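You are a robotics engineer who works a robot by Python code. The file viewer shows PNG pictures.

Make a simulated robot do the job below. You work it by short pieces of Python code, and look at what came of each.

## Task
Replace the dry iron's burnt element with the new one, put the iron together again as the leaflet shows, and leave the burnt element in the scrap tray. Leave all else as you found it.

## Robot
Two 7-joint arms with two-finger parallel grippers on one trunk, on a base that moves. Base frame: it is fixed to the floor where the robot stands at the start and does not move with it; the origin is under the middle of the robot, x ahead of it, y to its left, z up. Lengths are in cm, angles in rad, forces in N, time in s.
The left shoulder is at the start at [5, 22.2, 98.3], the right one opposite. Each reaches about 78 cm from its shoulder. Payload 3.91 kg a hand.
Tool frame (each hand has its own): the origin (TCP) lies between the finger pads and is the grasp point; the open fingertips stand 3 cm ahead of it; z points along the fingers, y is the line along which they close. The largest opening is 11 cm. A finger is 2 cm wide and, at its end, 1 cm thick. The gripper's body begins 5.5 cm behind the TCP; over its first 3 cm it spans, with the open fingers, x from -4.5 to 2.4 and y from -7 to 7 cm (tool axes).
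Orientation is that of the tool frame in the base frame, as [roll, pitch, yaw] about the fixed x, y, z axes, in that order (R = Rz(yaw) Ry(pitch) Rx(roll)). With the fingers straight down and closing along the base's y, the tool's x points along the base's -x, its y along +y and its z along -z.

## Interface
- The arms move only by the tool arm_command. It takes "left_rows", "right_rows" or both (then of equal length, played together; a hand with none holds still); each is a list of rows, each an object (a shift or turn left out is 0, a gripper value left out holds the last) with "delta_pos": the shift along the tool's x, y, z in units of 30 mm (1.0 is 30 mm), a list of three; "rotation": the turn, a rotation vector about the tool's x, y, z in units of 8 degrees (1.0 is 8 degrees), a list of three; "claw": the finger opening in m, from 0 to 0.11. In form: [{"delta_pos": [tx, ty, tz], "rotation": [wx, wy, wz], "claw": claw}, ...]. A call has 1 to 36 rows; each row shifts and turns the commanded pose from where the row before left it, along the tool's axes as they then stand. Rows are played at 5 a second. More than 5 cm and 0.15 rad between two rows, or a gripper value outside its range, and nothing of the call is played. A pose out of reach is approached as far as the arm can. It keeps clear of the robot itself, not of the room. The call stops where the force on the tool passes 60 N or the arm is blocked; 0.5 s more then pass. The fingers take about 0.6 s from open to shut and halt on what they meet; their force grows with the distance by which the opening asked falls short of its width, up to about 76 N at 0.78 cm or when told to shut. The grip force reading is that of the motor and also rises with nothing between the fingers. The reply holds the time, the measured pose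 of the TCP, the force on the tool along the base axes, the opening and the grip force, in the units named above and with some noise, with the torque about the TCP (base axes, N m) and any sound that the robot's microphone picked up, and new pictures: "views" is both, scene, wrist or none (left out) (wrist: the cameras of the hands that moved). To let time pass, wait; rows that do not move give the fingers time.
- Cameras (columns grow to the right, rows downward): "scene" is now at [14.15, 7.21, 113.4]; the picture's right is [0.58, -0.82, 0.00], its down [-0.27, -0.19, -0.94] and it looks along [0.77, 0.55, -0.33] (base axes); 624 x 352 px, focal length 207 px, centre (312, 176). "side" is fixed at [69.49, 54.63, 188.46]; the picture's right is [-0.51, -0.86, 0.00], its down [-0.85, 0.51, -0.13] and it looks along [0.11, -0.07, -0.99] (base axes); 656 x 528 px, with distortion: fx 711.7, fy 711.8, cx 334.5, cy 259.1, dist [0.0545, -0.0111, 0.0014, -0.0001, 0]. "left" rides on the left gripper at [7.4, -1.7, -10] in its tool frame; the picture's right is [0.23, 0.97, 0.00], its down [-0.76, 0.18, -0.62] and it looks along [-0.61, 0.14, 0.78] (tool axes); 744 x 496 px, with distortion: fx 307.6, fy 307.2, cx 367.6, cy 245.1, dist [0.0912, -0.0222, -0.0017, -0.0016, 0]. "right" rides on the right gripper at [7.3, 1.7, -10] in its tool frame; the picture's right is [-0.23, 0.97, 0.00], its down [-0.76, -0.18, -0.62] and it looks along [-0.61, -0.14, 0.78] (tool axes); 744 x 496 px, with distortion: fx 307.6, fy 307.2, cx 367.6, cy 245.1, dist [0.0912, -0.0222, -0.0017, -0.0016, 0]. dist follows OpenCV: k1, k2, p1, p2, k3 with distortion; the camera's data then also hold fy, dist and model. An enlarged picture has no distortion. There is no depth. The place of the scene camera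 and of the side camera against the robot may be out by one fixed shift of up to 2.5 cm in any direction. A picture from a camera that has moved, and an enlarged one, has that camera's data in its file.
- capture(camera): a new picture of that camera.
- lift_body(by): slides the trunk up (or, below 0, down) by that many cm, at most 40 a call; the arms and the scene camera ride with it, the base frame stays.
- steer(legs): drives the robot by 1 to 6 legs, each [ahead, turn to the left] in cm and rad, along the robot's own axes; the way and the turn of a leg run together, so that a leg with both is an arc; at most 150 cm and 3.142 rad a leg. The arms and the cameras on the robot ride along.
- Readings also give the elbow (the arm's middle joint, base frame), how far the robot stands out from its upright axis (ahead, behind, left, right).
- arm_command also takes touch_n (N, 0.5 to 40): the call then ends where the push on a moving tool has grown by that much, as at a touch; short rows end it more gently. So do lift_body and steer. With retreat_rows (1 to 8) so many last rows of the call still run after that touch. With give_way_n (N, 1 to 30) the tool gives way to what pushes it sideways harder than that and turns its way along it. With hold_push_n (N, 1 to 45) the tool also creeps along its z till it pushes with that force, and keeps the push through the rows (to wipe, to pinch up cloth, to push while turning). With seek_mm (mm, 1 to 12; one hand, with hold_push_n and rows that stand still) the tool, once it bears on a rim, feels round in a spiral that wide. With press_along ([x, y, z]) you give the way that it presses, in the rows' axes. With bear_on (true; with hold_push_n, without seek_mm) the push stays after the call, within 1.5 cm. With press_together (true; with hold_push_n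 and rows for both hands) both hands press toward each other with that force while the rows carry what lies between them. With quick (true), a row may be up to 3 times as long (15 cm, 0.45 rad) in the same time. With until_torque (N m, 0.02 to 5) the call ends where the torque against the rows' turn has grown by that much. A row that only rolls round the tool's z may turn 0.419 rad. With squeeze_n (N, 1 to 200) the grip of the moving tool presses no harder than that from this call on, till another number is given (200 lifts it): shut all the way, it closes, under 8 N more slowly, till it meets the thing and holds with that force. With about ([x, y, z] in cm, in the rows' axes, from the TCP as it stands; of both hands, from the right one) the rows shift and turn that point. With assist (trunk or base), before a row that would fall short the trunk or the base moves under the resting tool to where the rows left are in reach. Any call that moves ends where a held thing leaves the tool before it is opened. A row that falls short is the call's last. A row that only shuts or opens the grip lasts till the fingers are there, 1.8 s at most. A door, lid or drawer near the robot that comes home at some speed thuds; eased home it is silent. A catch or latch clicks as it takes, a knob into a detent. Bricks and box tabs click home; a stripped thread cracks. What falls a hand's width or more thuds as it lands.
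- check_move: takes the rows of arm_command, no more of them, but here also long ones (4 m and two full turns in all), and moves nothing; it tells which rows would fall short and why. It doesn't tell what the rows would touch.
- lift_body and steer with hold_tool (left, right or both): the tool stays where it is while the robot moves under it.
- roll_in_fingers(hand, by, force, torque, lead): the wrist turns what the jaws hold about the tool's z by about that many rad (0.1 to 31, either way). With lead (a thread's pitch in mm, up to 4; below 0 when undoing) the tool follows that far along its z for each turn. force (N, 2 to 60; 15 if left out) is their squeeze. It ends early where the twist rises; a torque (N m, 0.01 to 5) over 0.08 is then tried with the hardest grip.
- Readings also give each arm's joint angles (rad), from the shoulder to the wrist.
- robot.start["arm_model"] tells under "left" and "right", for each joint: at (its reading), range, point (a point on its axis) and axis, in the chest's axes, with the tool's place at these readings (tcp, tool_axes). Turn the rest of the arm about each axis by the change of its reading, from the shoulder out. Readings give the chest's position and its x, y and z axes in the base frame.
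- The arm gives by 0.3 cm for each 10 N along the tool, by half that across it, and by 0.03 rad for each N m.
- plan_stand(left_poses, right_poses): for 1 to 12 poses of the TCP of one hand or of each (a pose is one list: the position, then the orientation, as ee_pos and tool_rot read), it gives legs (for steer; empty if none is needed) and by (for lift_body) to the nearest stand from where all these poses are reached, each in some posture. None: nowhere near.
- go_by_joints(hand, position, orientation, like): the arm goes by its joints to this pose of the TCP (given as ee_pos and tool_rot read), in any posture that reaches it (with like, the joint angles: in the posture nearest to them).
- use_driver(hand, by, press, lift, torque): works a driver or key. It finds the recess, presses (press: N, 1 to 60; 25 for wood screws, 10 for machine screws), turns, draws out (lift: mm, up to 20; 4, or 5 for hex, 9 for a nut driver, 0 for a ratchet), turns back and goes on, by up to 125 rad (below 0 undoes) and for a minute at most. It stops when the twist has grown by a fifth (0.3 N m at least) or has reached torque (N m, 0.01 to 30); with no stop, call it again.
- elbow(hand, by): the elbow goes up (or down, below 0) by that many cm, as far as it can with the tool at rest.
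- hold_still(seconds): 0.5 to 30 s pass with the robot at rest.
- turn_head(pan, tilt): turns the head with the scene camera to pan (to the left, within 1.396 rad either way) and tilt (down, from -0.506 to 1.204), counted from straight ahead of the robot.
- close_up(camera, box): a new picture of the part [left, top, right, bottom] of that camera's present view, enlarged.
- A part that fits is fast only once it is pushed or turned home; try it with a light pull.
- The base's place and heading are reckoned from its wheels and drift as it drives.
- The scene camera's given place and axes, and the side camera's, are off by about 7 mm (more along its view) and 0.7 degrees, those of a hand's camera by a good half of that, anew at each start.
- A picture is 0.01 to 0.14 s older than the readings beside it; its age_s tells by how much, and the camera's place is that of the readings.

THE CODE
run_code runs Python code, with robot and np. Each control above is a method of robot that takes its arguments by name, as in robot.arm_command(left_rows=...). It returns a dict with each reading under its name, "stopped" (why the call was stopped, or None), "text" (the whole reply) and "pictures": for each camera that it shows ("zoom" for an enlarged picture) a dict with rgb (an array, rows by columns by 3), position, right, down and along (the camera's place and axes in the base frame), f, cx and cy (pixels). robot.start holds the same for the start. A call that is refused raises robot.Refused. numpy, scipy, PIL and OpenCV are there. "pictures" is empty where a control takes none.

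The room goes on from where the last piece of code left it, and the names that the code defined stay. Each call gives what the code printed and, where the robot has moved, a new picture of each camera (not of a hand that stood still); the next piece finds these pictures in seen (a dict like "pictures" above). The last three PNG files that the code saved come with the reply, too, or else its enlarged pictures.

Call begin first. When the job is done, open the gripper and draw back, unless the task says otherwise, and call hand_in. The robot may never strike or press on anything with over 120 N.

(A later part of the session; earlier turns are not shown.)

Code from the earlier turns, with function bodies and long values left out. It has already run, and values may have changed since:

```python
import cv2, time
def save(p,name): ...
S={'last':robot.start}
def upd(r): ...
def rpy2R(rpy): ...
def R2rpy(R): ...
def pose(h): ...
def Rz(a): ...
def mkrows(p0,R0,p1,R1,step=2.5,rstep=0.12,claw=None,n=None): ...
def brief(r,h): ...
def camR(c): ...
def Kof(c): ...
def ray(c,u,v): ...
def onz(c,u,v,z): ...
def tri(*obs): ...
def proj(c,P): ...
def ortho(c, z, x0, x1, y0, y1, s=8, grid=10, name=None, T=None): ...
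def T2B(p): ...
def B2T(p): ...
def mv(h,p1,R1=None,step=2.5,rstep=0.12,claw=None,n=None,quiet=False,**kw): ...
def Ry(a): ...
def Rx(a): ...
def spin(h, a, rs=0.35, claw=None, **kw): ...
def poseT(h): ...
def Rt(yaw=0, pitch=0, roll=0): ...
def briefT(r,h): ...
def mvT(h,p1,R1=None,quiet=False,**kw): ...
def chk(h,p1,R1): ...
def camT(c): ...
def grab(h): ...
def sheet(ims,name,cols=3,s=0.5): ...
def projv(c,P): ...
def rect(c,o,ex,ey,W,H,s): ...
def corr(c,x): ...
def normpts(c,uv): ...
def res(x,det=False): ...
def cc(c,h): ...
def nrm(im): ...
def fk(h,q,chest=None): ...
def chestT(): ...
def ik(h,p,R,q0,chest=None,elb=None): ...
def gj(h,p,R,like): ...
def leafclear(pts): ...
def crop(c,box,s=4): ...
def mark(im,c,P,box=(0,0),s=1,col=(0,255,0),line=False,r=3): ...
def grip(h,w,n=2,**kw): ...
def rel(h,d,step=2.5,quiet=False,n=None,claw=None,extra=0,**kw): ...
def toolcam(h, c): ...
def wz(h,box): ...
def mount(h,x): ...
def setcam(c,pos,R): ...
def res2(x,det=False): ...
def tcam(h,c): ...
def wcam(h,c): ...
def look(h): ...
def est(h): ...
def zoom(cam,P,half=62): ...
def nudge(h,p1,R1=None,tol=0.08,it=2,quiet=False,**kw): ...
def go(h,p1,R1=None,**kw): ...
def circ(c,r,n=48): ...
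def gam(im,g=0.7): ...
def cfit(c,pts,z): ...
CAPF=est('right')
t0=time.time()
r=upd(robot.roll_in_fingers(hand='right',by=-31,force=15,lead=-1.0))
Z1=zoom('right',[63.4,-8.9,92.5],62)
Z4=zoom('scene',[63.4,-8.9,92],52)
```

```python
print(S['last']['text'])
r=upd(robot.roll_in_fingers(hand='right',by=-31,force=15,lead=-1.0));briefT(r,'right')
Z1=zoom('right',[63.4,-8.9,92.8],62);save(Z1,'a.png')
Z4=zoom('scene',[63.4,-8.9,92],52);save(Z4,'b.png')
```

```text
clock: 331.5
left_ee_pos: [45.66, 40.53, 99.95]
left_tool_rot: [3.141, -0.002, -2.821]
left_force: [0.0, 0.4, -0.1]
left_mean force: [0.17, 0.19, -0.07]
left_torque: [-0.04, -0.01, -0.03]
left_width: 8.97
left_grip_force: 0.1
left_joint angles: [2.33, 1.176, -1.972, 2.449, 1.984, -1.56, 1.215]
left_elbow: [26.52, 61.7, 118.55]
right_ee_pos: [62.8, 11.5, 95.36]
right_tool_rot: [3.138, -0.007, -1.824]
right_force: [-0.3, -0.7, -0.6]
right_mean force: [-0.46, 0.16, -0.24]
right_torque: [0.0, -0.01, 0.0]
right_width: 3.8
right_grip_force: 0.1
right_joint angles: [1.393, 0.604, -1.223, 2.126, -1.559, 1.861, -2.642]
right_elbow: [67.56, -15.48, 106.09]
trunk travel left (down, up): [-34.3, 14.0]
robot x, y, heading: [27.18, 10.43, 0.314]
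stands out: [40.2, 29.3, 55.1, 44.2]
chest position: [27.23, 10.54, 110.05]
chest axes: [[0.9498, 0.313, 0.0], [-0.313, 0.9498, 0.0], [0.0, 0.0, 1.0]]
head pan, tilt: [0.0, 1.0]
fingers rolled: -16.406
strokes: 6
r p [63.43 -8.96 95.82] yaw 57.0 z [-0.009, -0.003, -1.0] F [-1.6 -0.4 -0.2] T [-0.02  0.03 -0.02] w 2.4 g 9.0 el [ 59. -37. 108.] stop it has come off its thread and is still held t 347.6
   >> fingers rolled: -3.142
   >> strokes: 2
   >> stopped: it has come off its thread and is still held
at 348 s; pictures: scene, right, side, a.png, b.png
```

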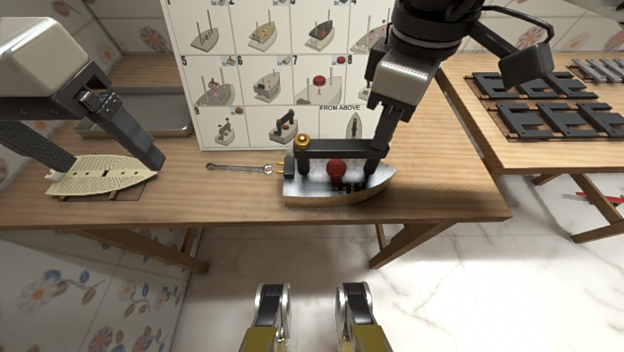

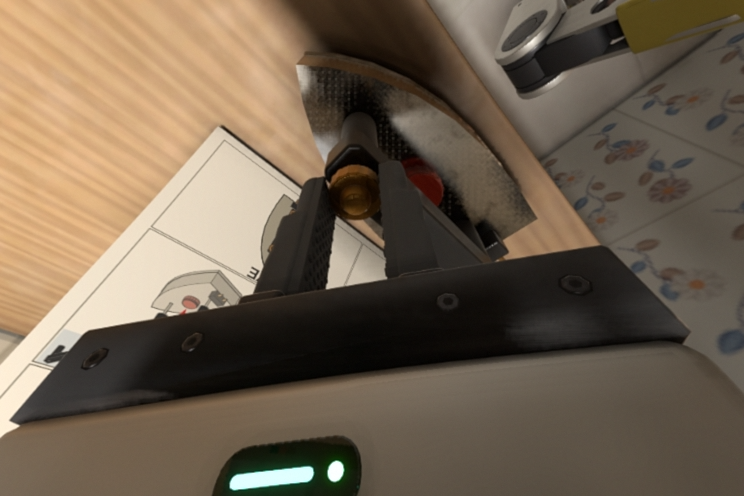

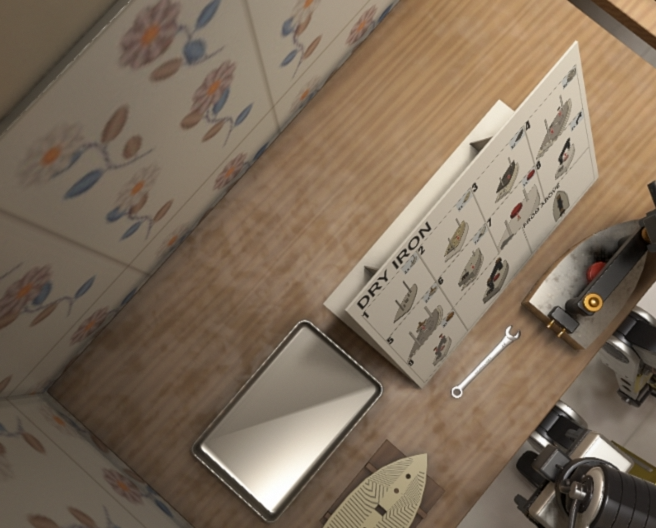

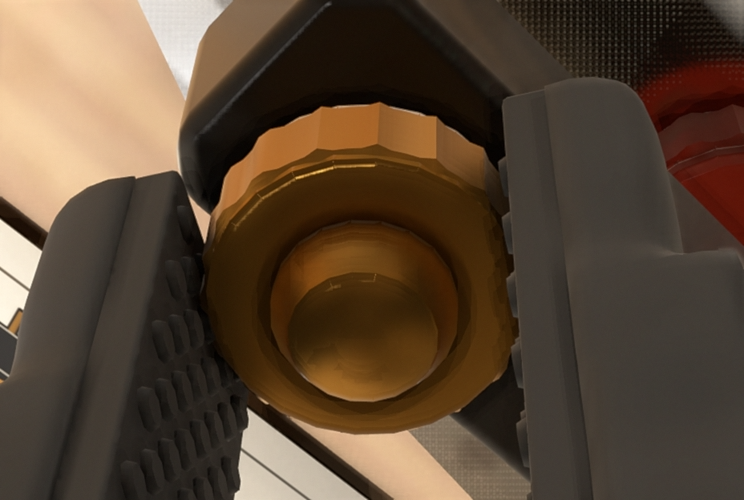

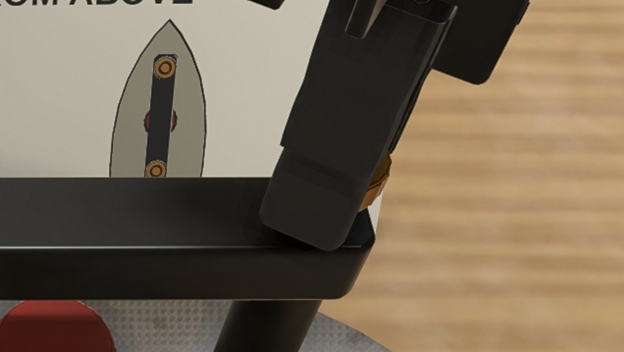

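```python
def setdown(h,maxd,tn=2.5,step=0.1):
    r=rel(h,[0,0,-maxd],step=step,touch_n=tn,quiet=True)
    r2=upd(robot.hold_still(seconds=0.5));briefT(r2,h)
    print('   touched' if r['stopped'] else '   NO touch', (r['stopped'] or '')[:60])
    for l in r['text'].split('\n'):
        if 'sound' in l: print('   >>',l)
    return bool(r['stopped'])
LAY={}
r=grip('right',0.0,n=1,squeeze_n=20)
r=rel('right',[0,0,3],step=0.6)
r=mvT('left',[54,34,102],Rt(0))
r=mvT('right',[62,-6,100],Rt(0))
print(chk('right',[59.5,14.5,84],Rt(0)))
r=mvT('right',[59.5,14.5,100],Rt(0))
r=go('right',[59.5,14.5,84],Rt(0))
setdown('right',1.5)
Z1=zoom('right',[59.5,14.5,80.5],62);save(Z1,'a.png')
```

```text
r p [63.3  -8.82 95.71] yaw 57.0 z [-0.009, -0.003, -1.0] F [-0.1 -0.8 -0.5] T [-0.03 -0.02 -0.03] w 2.35 g 20.3 el [ 59. -37. 109.] stop None t 348.1
r p [63.34 -8.96 98.94] yaw 57.0 z [-0.009, -0.003, -1.0] F [-1.1 -0.3  0.6] T [0.04 0.02 0.  ] w 2.35 g 20.1 el [ 59. -36. 112.] stop None t 349.4
l p [ 53.88  34.16 102.22] yaw -0.2 z [-0.002, -0.001, -1.0] F [ 0.1 -0.  -0.2] T [ 0.02 -0.01  0.05] w 8.97 g 0.2 el [ 35.  53. 111.] stop None t 350.9
r p [62.11 -6.01 99.79] yaw 0.2 z [-0.001, -0.003, -1.0] F [-0.2 -0.   0.3] T [ 0.03 -0.01  0.  ] w 2.35 g 20.0 el [ 60. -34. 115.] stop None t 353.2
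every row is in reach
r p [ 59.57  14.77 100.24] yaw 0.0 z [0.006, -0.001, -1.0] F [-1.1  0.3 -0.6] T [ 0.02 -0.02  0.04] w 2.35 g 20.1 el [ 62. -14. 116.] stop None t 355.5
r p [59.43 14.41 84.05] yaw 0.2 z [-0.002, 0.003, -1.0] F [ 0.7 -0.3  0.3] T [ 0.02 -0.03 -0.02] w 2.35 g 20.2 el [ 63. -14. 108.] stop None t 357.7
   est [59.49 14.47 83.98]
r p [59.27 14.37 83.12] yaw 0.2 z [-0.002, 0.003, -1.0] F [-0.2 -0.6 -0.1] T [-0.02  0.01  0.01] w 2.35 g 20.0 el [ 63. -14. 108.] stop None t 360.8
   touched stopped in row 11 (right hand): the force on the tool change
at 361 s; pictures: scene, right, left, side, a.png
```

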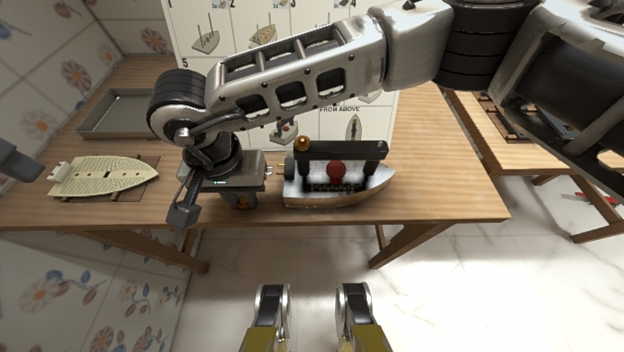

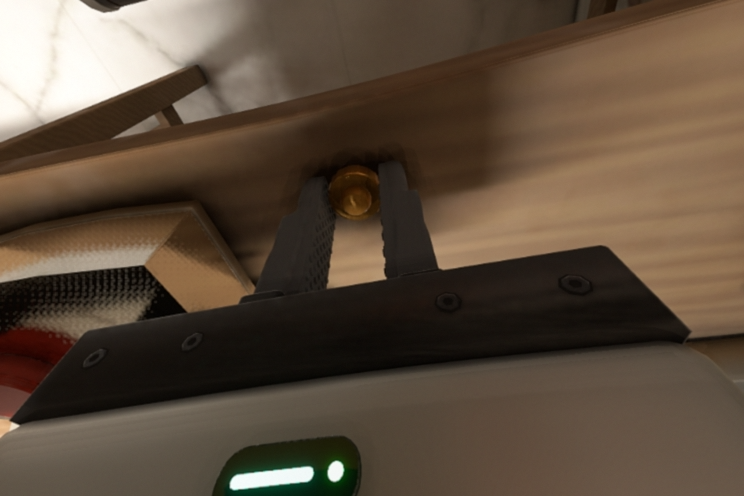

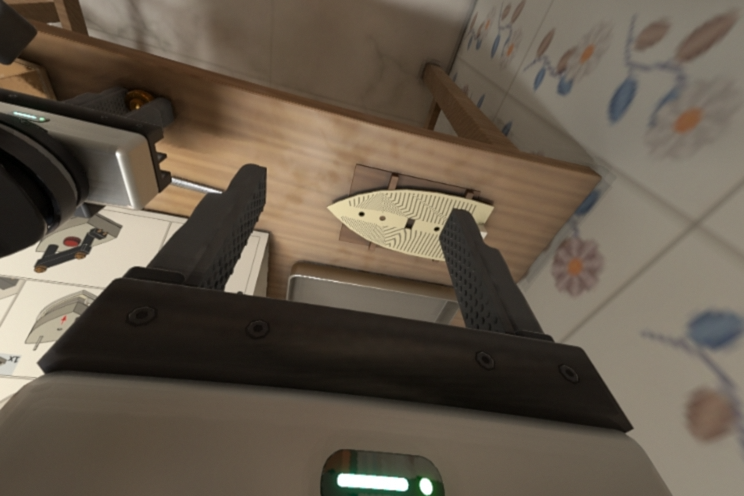

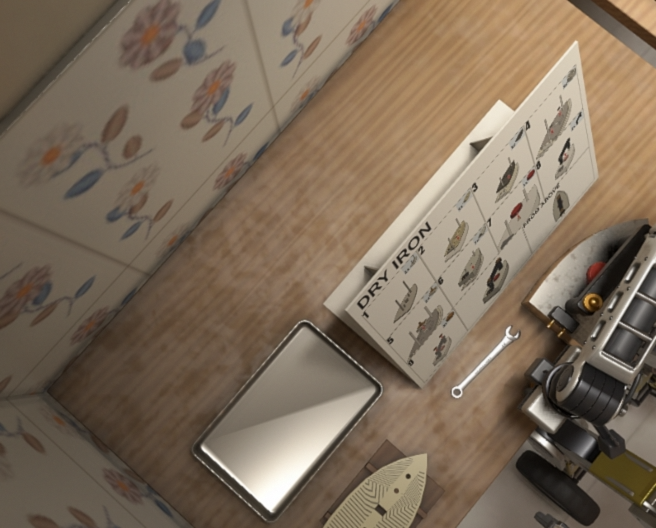

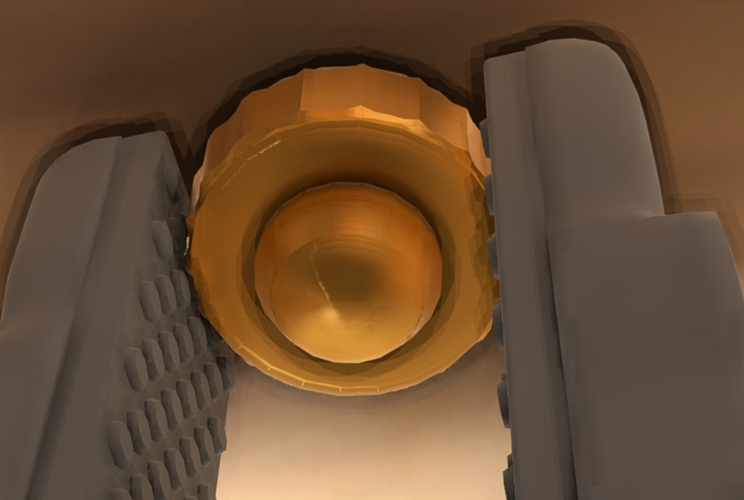

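```python
LAY['capF']=est('right')
r=grip('right',0.036,n=3)
r=rel('right',[0,0,15],step=2.5)
r=go('right',[63.45,3.3,97],Rt(-30),claw=0.04)
r=go('right',[63.45,3.3,95.3],Rt(-30),step=0.6)
Z1=zoom('right',[63.45,3.3,92.5],62);save(Z1,'a.png')
```

```text
r p [59.26 14.37 83.11] yaw 0.2 z [-0.002, 0.003, -1.0] F [ 0.1  0.6 -0.5] T [ 0.01 -0.01 -0.04] w 3.55 g 0.0 el [ 63. -14. 108.] stop None t 361.8
r p [59.31 14.24 98.24] yaw 0.3 z [-0.002, 0.003, -1.0] F [ 0.1 -0.4 -0.1] T [-0.03  0.02  0.02] w 3.55 g 0.0 el [ 63. -14. 115.] stop None t 363.5
r p [63.6   3.4  96.85] yaw -29.8 z [0.003, -0.005, -1.0] F [-0.3  0.1 -0.1] T [-0.02 -0.02 -0.01] w 4.04 g 0.0 el [ 63. -25. 115.] stop None t 365.9
   est [63.6   3.36 96.91]
r p [63.43  3.29 95.27] yaw -30.3 z [0.002, -0.005, -1.0] F [-0.3  0.  -0.5] T [ 0.01 -0.01 -0.01] w 4.04 g 0.1 el [ 63. -25. 114.] stop None t 367.9
   est [63.51  3.33 95.28]
at 368 s; pictures: scene, right, side, a.png
```

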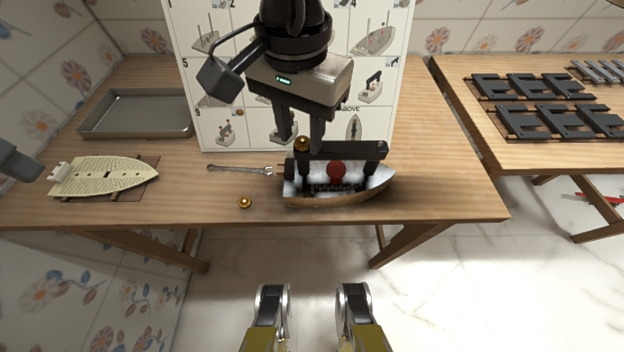

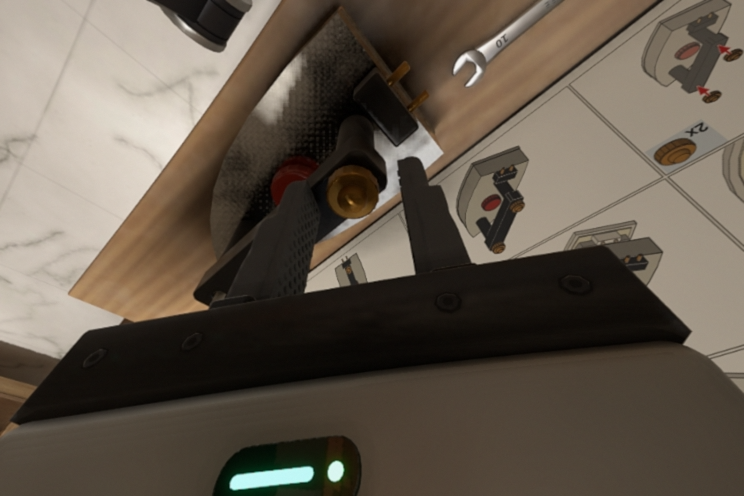

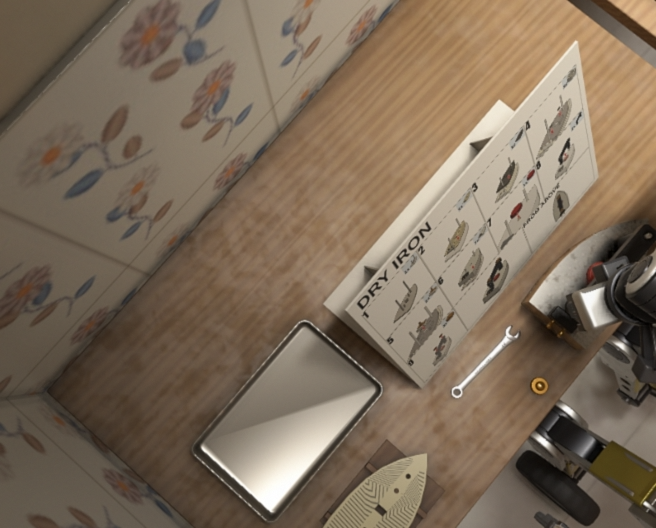

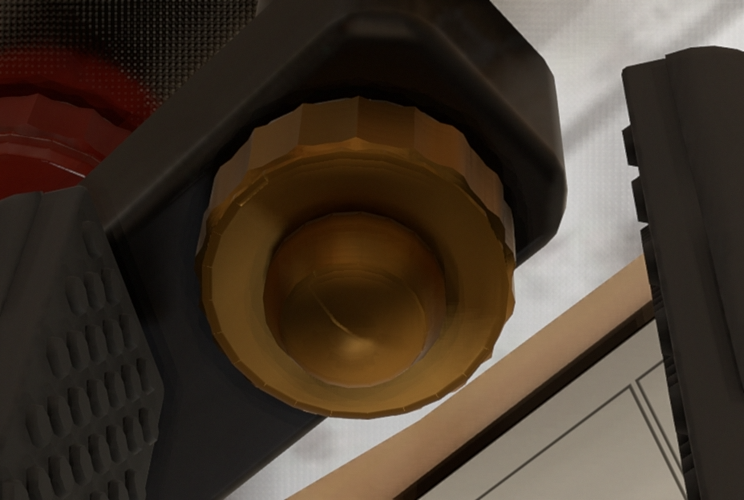

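```python
c,rr,e=cfit(Z1,[(201,285),(357,139),(302,146),(515,290),(370,419),(232,368),(487,362),(410,145),(253,170),(500,215)],92.62);print(c,rr,e,Z1['tool'][0])
d=np.r_[c[:2]-Z1['tool'][0][:2],-0.27]
r=rel('right',d,n=2,extra=2);print(est('right')[0])
r=grip('right',0.03);r=grip('right',0.0,n=1,squeeze_n=15);CAPR=est('right');print(CAPR[0])
tot=0
for k in range(3):
    r=upd(robot.roll_in_fingers(hand='right',by=-31,force=15,lead=-1.0));briefT(r,'right')
    if r['stopped']: break
Z1=zoom('right',[63.4,3.3,92.8],62);save(Z1,'a.png')
```

```text
[63.57  3.03 92.62] 1.251 0.017 [63.51  3.33 95.28]
r p [63.38  3.11 94.99] yaw -30.2 z [0.002, -0.005, -1.0] F [0.  0.  0.7] T [-0.01  0.03 -0.01] w 4.04 g 0.0 el [ 63. -26. 114.] stop None t 369.0
[63.38  3.06 95.03]
r p [63.53  3.   94.91] yaw -30.2 z [0.002, -0.005, -1.0] F [ 0.4  0.8 -0.4] T [-0.   -0.03  0.  ] w 3.13 g 0.0 el [ 64. -26. 114.] stop None t 370.0
r p [63.54  3.02 94.91] yaw -30.2 z [0.002, -0.004, -1.0] F [0.4 1.  0.8] T [ 0.03 -0.01  0.02] w 2.4 g 11.0 el [ 64. -26. 114.] stop None t 371.0
[63.56  2.98 94.97]
r p [63.48  3.02 95.27] yaw 60.9 z [0.006, 0.009, -1.0] F [ 0.  -0.5  0.4] T [0.02 0.02 0.01] w 3.77 g 0.0 el [ 64. -25. 110.] stop None t 439.3
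   >> fingers rolled: -17.279
   >> strokes: 7
r p [63.63  3.06 95.85] yaw 61.2 z [0.003, 0.011, -1.0] F [-0.3  0.9 -0.3] T [-0.   -0.04  0.  ] w 2.25 g 16.1 el [ 64. -26. 110.] stop it has come off its thread and is still held t 479.0
   >> fingers rolled: -9.425
   >> strokes: 4
   >> stopped: it has come off its thread and is still held
at 479 s; pictures: scene, right, side, a.png
```

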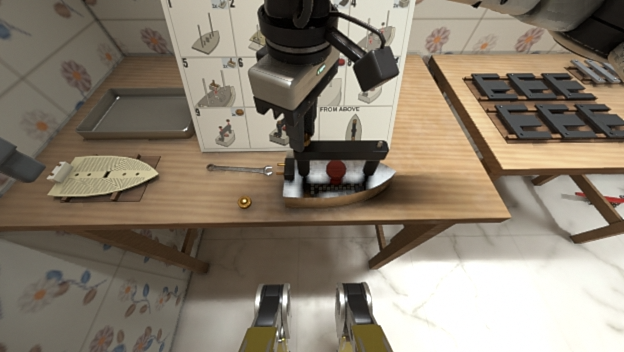

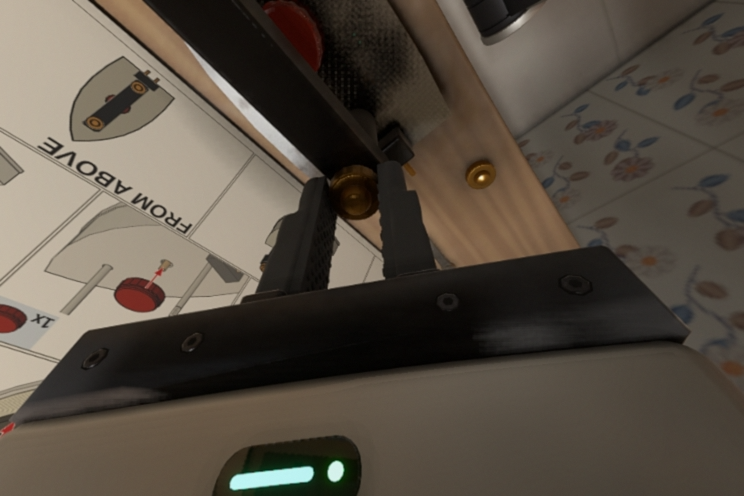

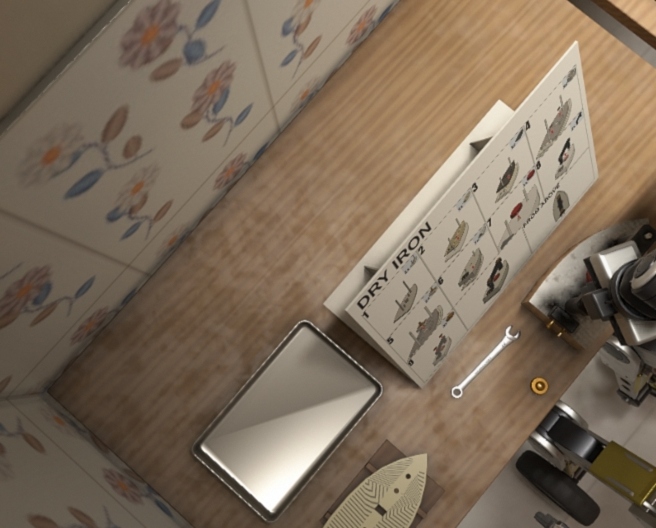

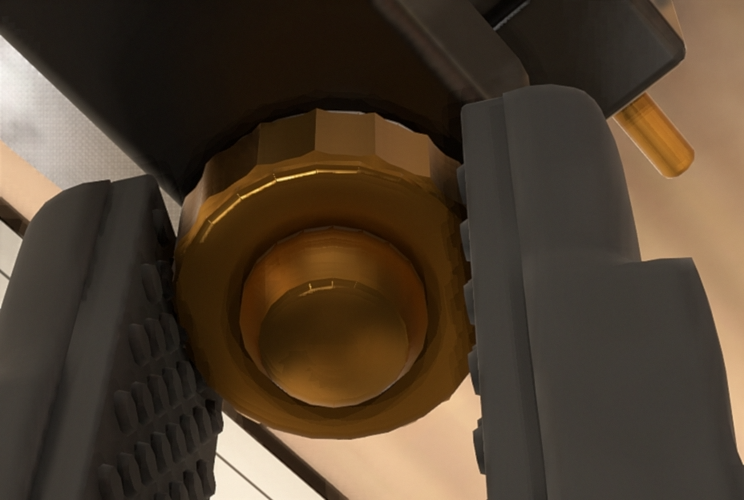

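```python
r=rel('right',[0,0,3],step=0.6)
r=mvT('right',[62,8,100],Rt(0))
r=mvT('right',[59.5,19.5,98],Rt(0))
r=go('right',[59.5,19.5,84],Rt(0))
if setdown('right',1.5):
    LAY['capR']=est('right')
    r=grip('right',0.034,n=3)
    r=rel('right',[0,0,16],step=2.5)
    r=go('right',[63.55,-2.9,99],Rt(-90),claw=0.045)
    Z1=zoom('right',[63.55,3.0,92],62);save(Z1,'a.png')
    Z2=zoom('right',[63.55,-8.9,92],62);save(Z2,'b.png')
```

```text
r p [63.45  3.12 98.99] yaw 61.2 z [0.003, 0.011, -1.0] F [-0.3  0.3 -0.6] T [ 0.03 -0.    0.  ] w 2.25 g 15.2 el [ 64. -26. 113.] stop None t 480.5
r p [ 61.98   7.96 100.15] yaw 0.0 z [0.001, 0.004, -1.0] F [ 0.7 -0.7 -0.4] T [-0.01 -0.01 -0.02] w 2.25 g 15.8 el [ 64. -20. 116.] stop None t 482.6
r p [59.39 19.6  97.76] yaw 0.1 z [-0.004, 0.001, -1.0] F [-0.7 -0.2  0. ] T [-0.   -0.03  0.  ] w 2.25 g 15.9 el [ 61.  -9. 115.] stop None t 484.1
r p [59.37 19.31 83.9 ] yaw -0.2 z [0.003, -0.001, -1.0] F [-0.3  0.4 -0.3] T [ 0.03 -0.05 -0.03] w 2.25 g 15.5 el [ 62.  -9. 108.] stop None t 486.6
   est [59.38 19.37 83.95]
r p [59.48 19.33 83.2 ] yaw -0.3 z [0.004, -0.001, -1.0] F [-0.3  0.4  1.3] T [ 0.01  0.02 -0.01] w 2.25 g 16.1 el [ 61.  -9. 108.] stop None t 489.6
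   touched stopped in row 10 (right hand): the force on the tool change
r p [59.49 19.32 83.2 ] yaw -0.3 z [0.004, -0.001, -1.0] F [ 0.1 -0.1  0.6] T [-0.01  0.01 -0.04] w 3.32 g 0.0 el [ 61.  -9. 108.] stop None t 490.6
r p [59.38 19.23 99.44] yaw -0.3 z [0.005, -0.001, -1.0] F [0.  0.1 0.2] T [-0.01  0.03  0.01] w 3.32 g 0.0 el [ 61. -10. 116.] stop None t 492.4
r p [63.62 -2.89 99.13] yaw -89.8 z [-0.009, 0.002, -1.0] F [ 0.1  0.3 -0.1] T [-0.01  0.03 -0.01] w 4.47 g 0.1 el [ 61. -32. 117.] stop None t 497.0
   est [63.61 -2.84 99.06]
at 497 s; pictures: scene, right, side, a.png, b.png
```

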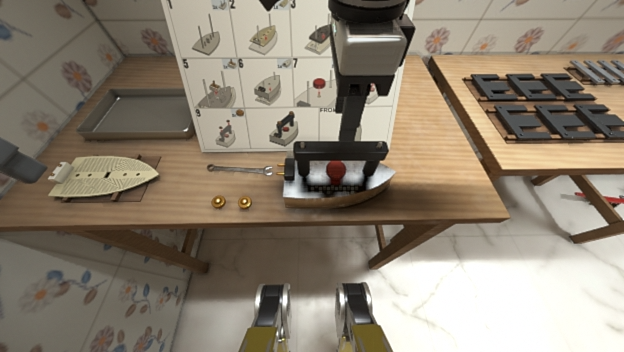

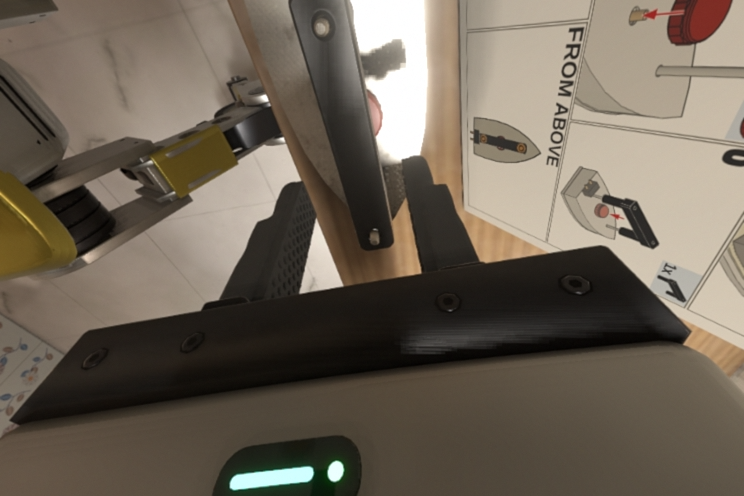

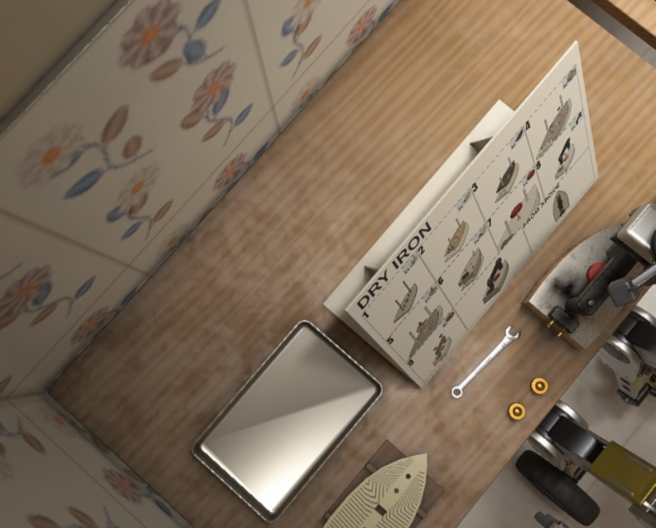

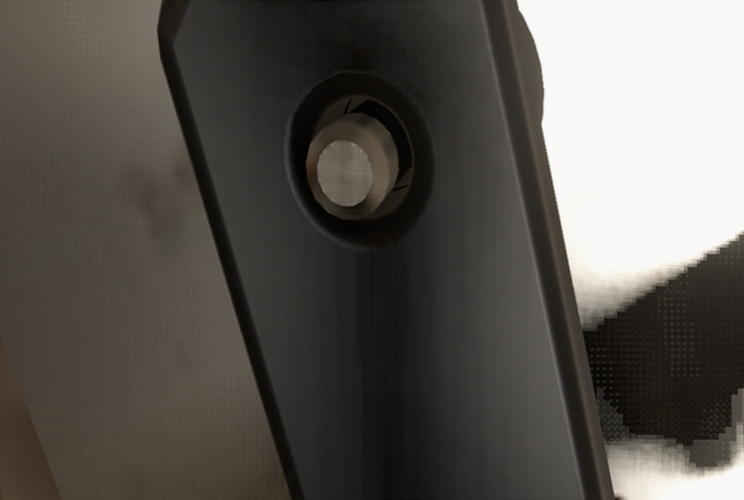

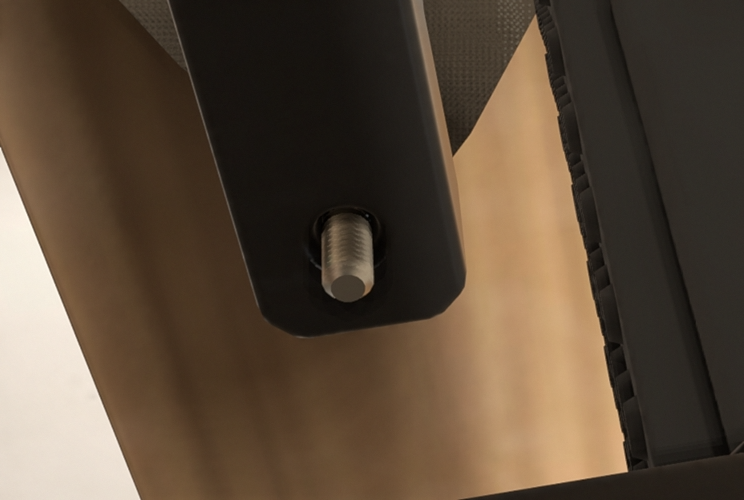

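```python
print(onz(Z1,344,173,92.5),onz(Z2,348,288,92.5),onz(Z1,359,160,91.8),onz(Z2,347,238,91.8))
r=go('right',[63.55,-2.9,91.2],Rt(-90.2),step=1.5)
r=grip('right',0.032);r=grip('right',0.0,n=1,squeeze_n=15);r=grip('right',0.0,n=2,squeeze_n=40)
HPICK=est('right');print(HPICK[0]);HIMG=look('right');save(HIMG,'a.png')
for i in range(4):
    r=rel('right',[0,0,1.0],step=0.25,touch_n=10)
    if r['stopped']: break
```

```text
[63.39  3.05 92.5 ] [63.23 -9.   92.5 ] [63.43  3.06 91.8 ] [63.27 -8.82 91.8 ]
r p [63.5  -2.98 91.26] yaw -90.4 z [-0.001, 0.002, -1.0] F [ 0.2 -0.1  0.4] T [ 0.02 -0.01  0.01] w 4.47 g 0.1 el [ 62. -32. 113.] stop None t 498.6
   est [63.51 -2.91 91.23]
r p [63.48 -2.93 91.25] yaw -90.4 z [0.001, -0.005, -1.0] F [ 0.3 -0.9  0.2] T [ 0.06 -0.01 -0.01] w 3.23 g 0.1 el [ 62. -32. 112.] stop None t 499.5
r p [63.38 -2.82 91.25] yaw -90.4 z [-0.002, -0.005, -1.0] F [-1.7 -0.7  0.4] T [ 0.03 -0.02 -0.06] w 2.58 g 15.8 el [ 62. -32. 112.] stop None t 500.5
r p [63.38 -2.82 91.25] yaw -90.4 z [-0.002, -0.005, -1.0] F [-3.3 -0.5  0. ] T [ 0.    0.   -0.02] w 2.59 g 36.8 el [ 62. -32. 112.] stop None t 501.0
[63.41 -2.81 91.23]
r p [63.51 -2.86 91.95] yaw -90.6 z [-0.004, -0.004, -1.0] F [-2.1  0.9 -2.2] T [0.03 0.08 0.03] w 2.59 g 36.1 el [ 62. -32. 113.] stop None t 502.2
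r p [63.43 -2.85 93.13] yaw -90.6 z [-0.002, -0.006, -1.0] F [-0.9  0.8 -2.6] T [-0.03  0.03 -0.01] w 2.59 g 37.3 el [ 62. -32. 114.] stop None t 503.4
r p [63.38 -2.97 94.07] yaw -90.6 z [-0.002, -0.004, -1.0] F [-1.5  0.9 -2.2] T [ 0.07  0.03 -0.06] w 2.59 g 36.5 el [ 61. -32. 115.] stop None t 504.5
r p [63.49 -2.9  95.27] yaw -90.6 z [-0.002, -0.004, -1.0] F [ 0.1 -0.1 -2.3] T [-0.   -0.01  0.02] w 2.59 g 36.6 el [ 62. -32. 115.] stop None t 505.8
at 506 s; pictures: scene, right, side, a.png
```

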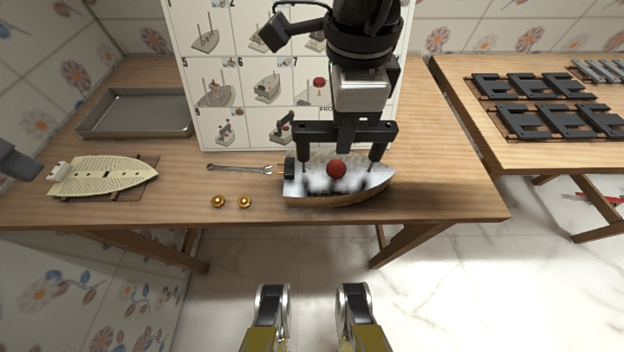

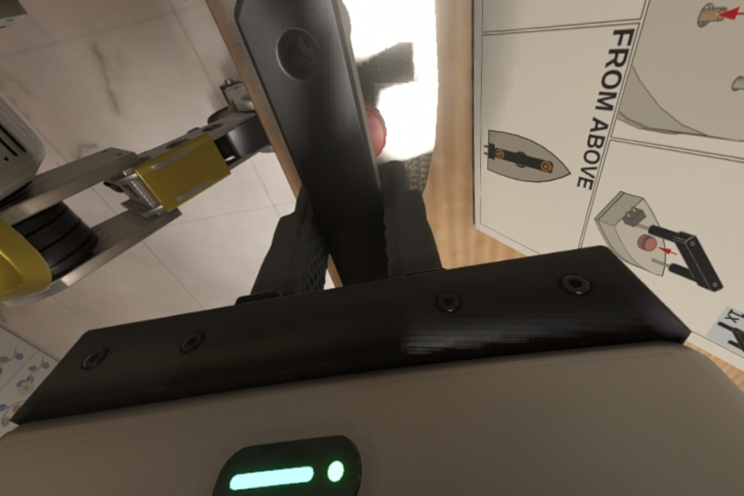

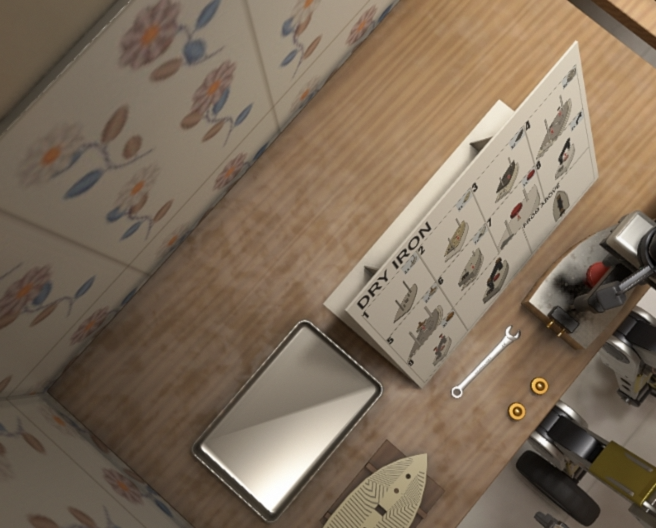

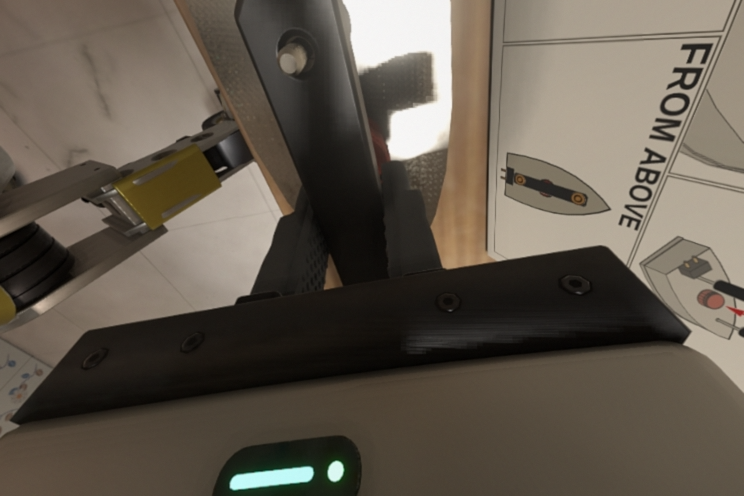

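```python
r=rel('right',[0,0,5.3],step=0.4,touch_n=10);print(est('right')[0])
Z4=zoom('scene',[63.4,-2.9,93],80);save(Z4,'a.png')
if not r['stopped']:
    r=rel('right',[0,0,2.5],step=1)
    print(chk('right',[83.5,-28.5,88],Rt(-45)))
```

```text
r p [ 63.6   -2.79 100.6 ] yaw -90.4 z [0.001, -0.004, -1.0] F [ 0.3  0.9 -1.2] T [-0.   -0.04 -0.02] w 2.59 g 37.0 el [ 61. -32. 118.] stop None t 509.0
[ 63.59  -2.86 100.56]
r p [ 63.37  -2.89 102.93] yaw -90.4 z [-0.002, -0.006, -1.0] F [-0.  -0.6 -2.2] T [ 0.01  0.03 -0.03] w 2.59 g 36.3 el [ 61. -31. 119.] stop None t 510.0
every row is in reach
at 510 s; pictures: scene, right, side, a.png
```

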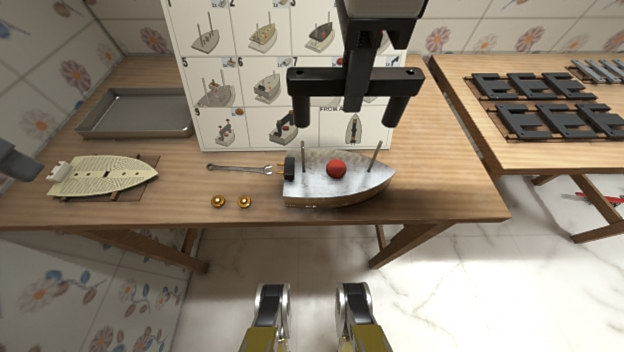

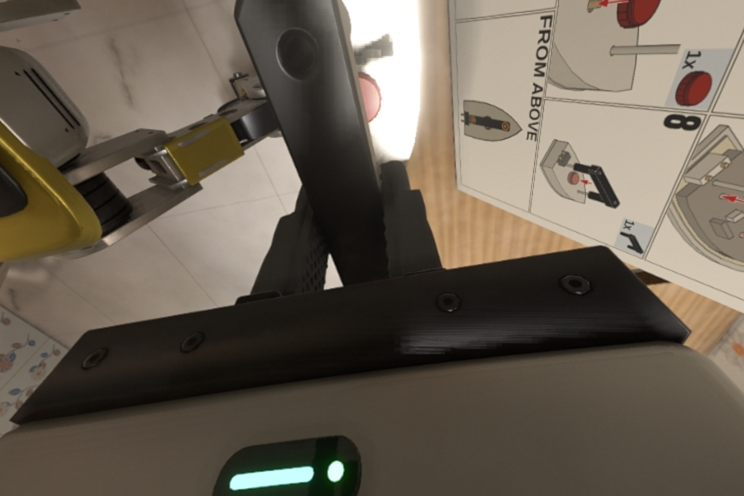

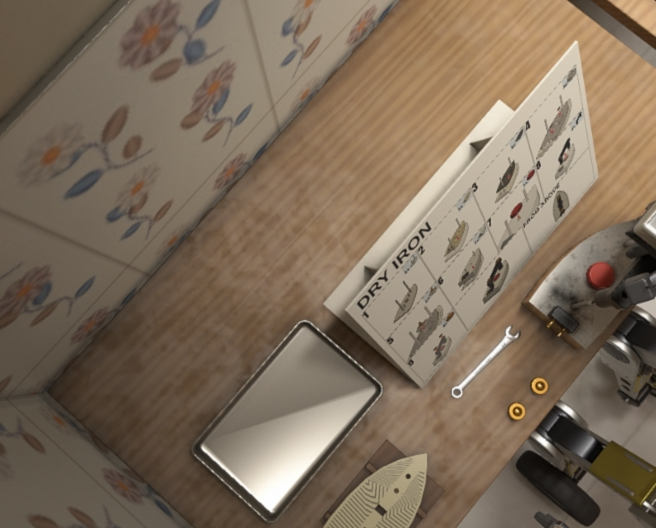

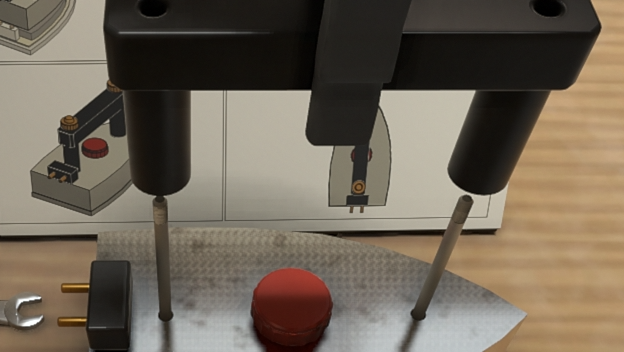

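```python
r=mvT('right',[64,-27,103],Rt(-60))
r=mvT('right',[70,-29,101],Rt(-25))
r=mvT('right',[84,-29,96],Rt(-25))
r=go('right',[84,-29,88.8],Rt(-25),step=1.5)
if setdown('right',2.5,tn=3.5):
    LAY['handle']=est('right');print(LAY['handle'][0])
    r=grip('right',0.05,n=3)
    r=rel('right',[0,0,10],step=1.5)
    r=mvT('right',[68,-26,100],Rt(-25))
```

```text
r p [ 64.07 -26.81 102.98] yaw -60.0 z [0.005, -0.001, -1.0] F [ 0.  -0.5 -1.6] T [-0.03  0.   -0.02] w 2.59 g 36.7 el [ 46. -48. 114.] stop None t 512.5
r p [ 70.1  -29.2  100.97] yaw -25.2 z [-0.001, 0.007, -1.0] F [ 0.4  0.7 -0.9] T [ 0.02  0.   -0.03] w 2.59 g 37.1 el [ 48. -47. 113.] stop None t 514.1
r p [ 83.87 -28.94  95.77] yaw -25.3 z [0.003, -0.004, -1.0] F [ 0.1  0.1 -1.4] T [ 0.02 -0.01 -0.01] w 2.59 g 36.8 el [ 57. -40. 112.] stop None t 515.8
r p [ 83.96 -29.12  88.79] yaw -25.2 z [0.0, -0.004, -1.0] F [-0.4  1.1 -1.9] T [-0.   -0.01 -0.01] w 2.59 g 36.7 el [ 57. -40. 109.] stop None t 518.5
   est [ 83.93 -29.13  88.83]
r p [ 83.96 -29.05  86.6 ] yaw -25.1 z [0.002, -0.005, -1.0] F [-0.2  0.2 -0.9] T [ 0.   -0.12  0.02] w 2.59 g 36.0 el [ 57. -40. 108.] stop None t 524.5
   touched stopped in row 25 (right hand): the force on the tool change
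[ 83.91 -29.03  86.6 ]
r p [ 83.96 -29.06  86.6 ] yaw -25.1 z [0.0, -0.004, -1.0] F [-0.4  0.3 -0.1] T [-0.02  0.01  0.02] w 4.93 g 0.0 el [ 57. -40. 108.] stop None t 525.5
r p [ 83.92 -29.07  96.68] yaw -25.1 z [0.0, -0.004, -1.0] F [-0.6  0.   0.9] T [-0.   -0.01 -0.01] w 4.93 g 0.1 el [ 57. -40. 112.] stop None t 527.2
r p [ 67.88 -26.21  99.9 ] yaw -25.1 z [0.001, 0.004, -1.0] F [ 0.1  0.4 -0.2] T [-0.   -0.01  0.01] w 4.93 g 0.1 el [ 49. -47. 112.] stop None t 529.1
at 529 s; pictures: scene, right, side
```

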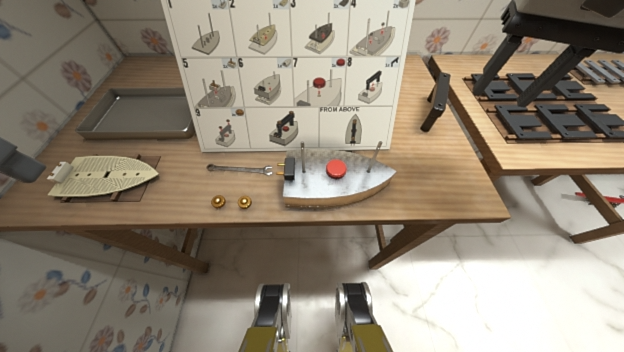

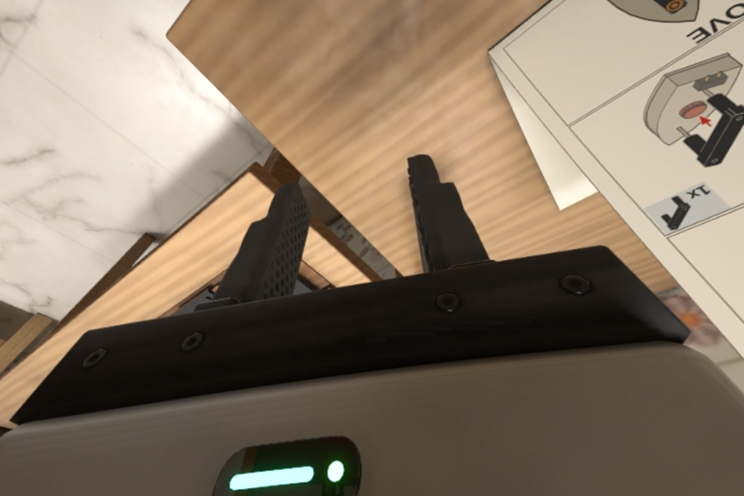

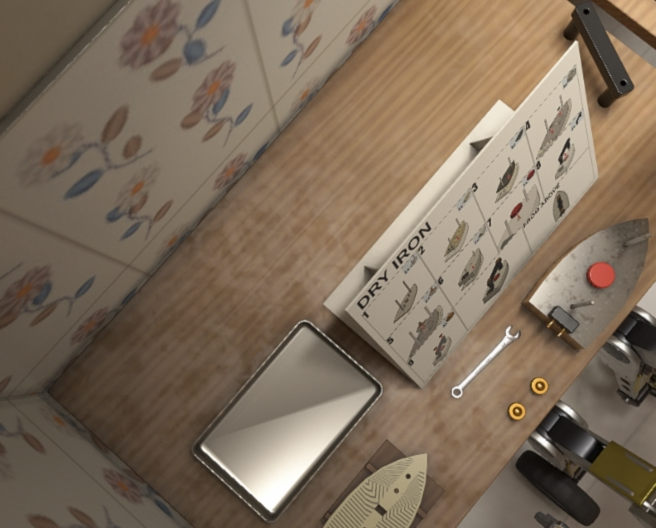

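```python
r=mvT('right',[58,-30,102],Rt(0))
r=mvT('left',[60,15,102],Rt(-20),claw=0.055)
r=go('left',[63.4,-2.6,97],Rt(-90))
Z1=zoom('left',[63.4,-2.6,86],62);save(Z1,'a.png')
r=go('left',[63.4,-2.6,97],Rt(0))
Z2=zoom('left',[63.4,-2.6,86],62);save(Z2,'b.png')
Z4=zoom('scene',[63.4,-2.6,86],52);save(Z4,'c.png')
print(S['last']['left_joint angles'])
```

```text
r p [ 58.11 -29.87 102.11] yaw 0.1 z [0.007, 0.006, -1.0] F [-0.6  0.8  0.7] T [-0.01  0.    0.04] w 4.93 g 0.0 el [ 39. -50. 112.] stop None t 530.6
l p [ 60.02  14.72 101.99] yaw -19.9 z [0.005, -0.0, -1.0] F [-1.1 -0.4  0.3] T [ 0.04 -0.03 -0.01] w 5.47 g 0.1 el [ 53.  42. 124.] stop None t 533.0
l p [63.41 -2.46 97.05] yaw -90.2 z [-0.001, -0.003, -1.0] F [ 0.3 -0.  -0.2] T [-0.02 -0.03  0.01] w 5.47 g 0.1 el [ 62.  26. 120.] stop None t 536.2
   est [63.4  -2.54 96.98]
l p [63.43 -2.57 97.  ] yaw -0.0 z [0.0, 0.004, -1.0] F [-0.1  0.3  0.4] T [-0.02  0.02  0.02] w 5.47 g 0.0 el [ 61.  25. 125.] stop None t 539.9
   est [63.39 -2.59 97.01]
[2.103, 0.099, -1.904, 1.796, 2.056, -1.225, 1.524]
at 540 s; pictures: scene, right, left, side, a.png, b.png, c.png
```

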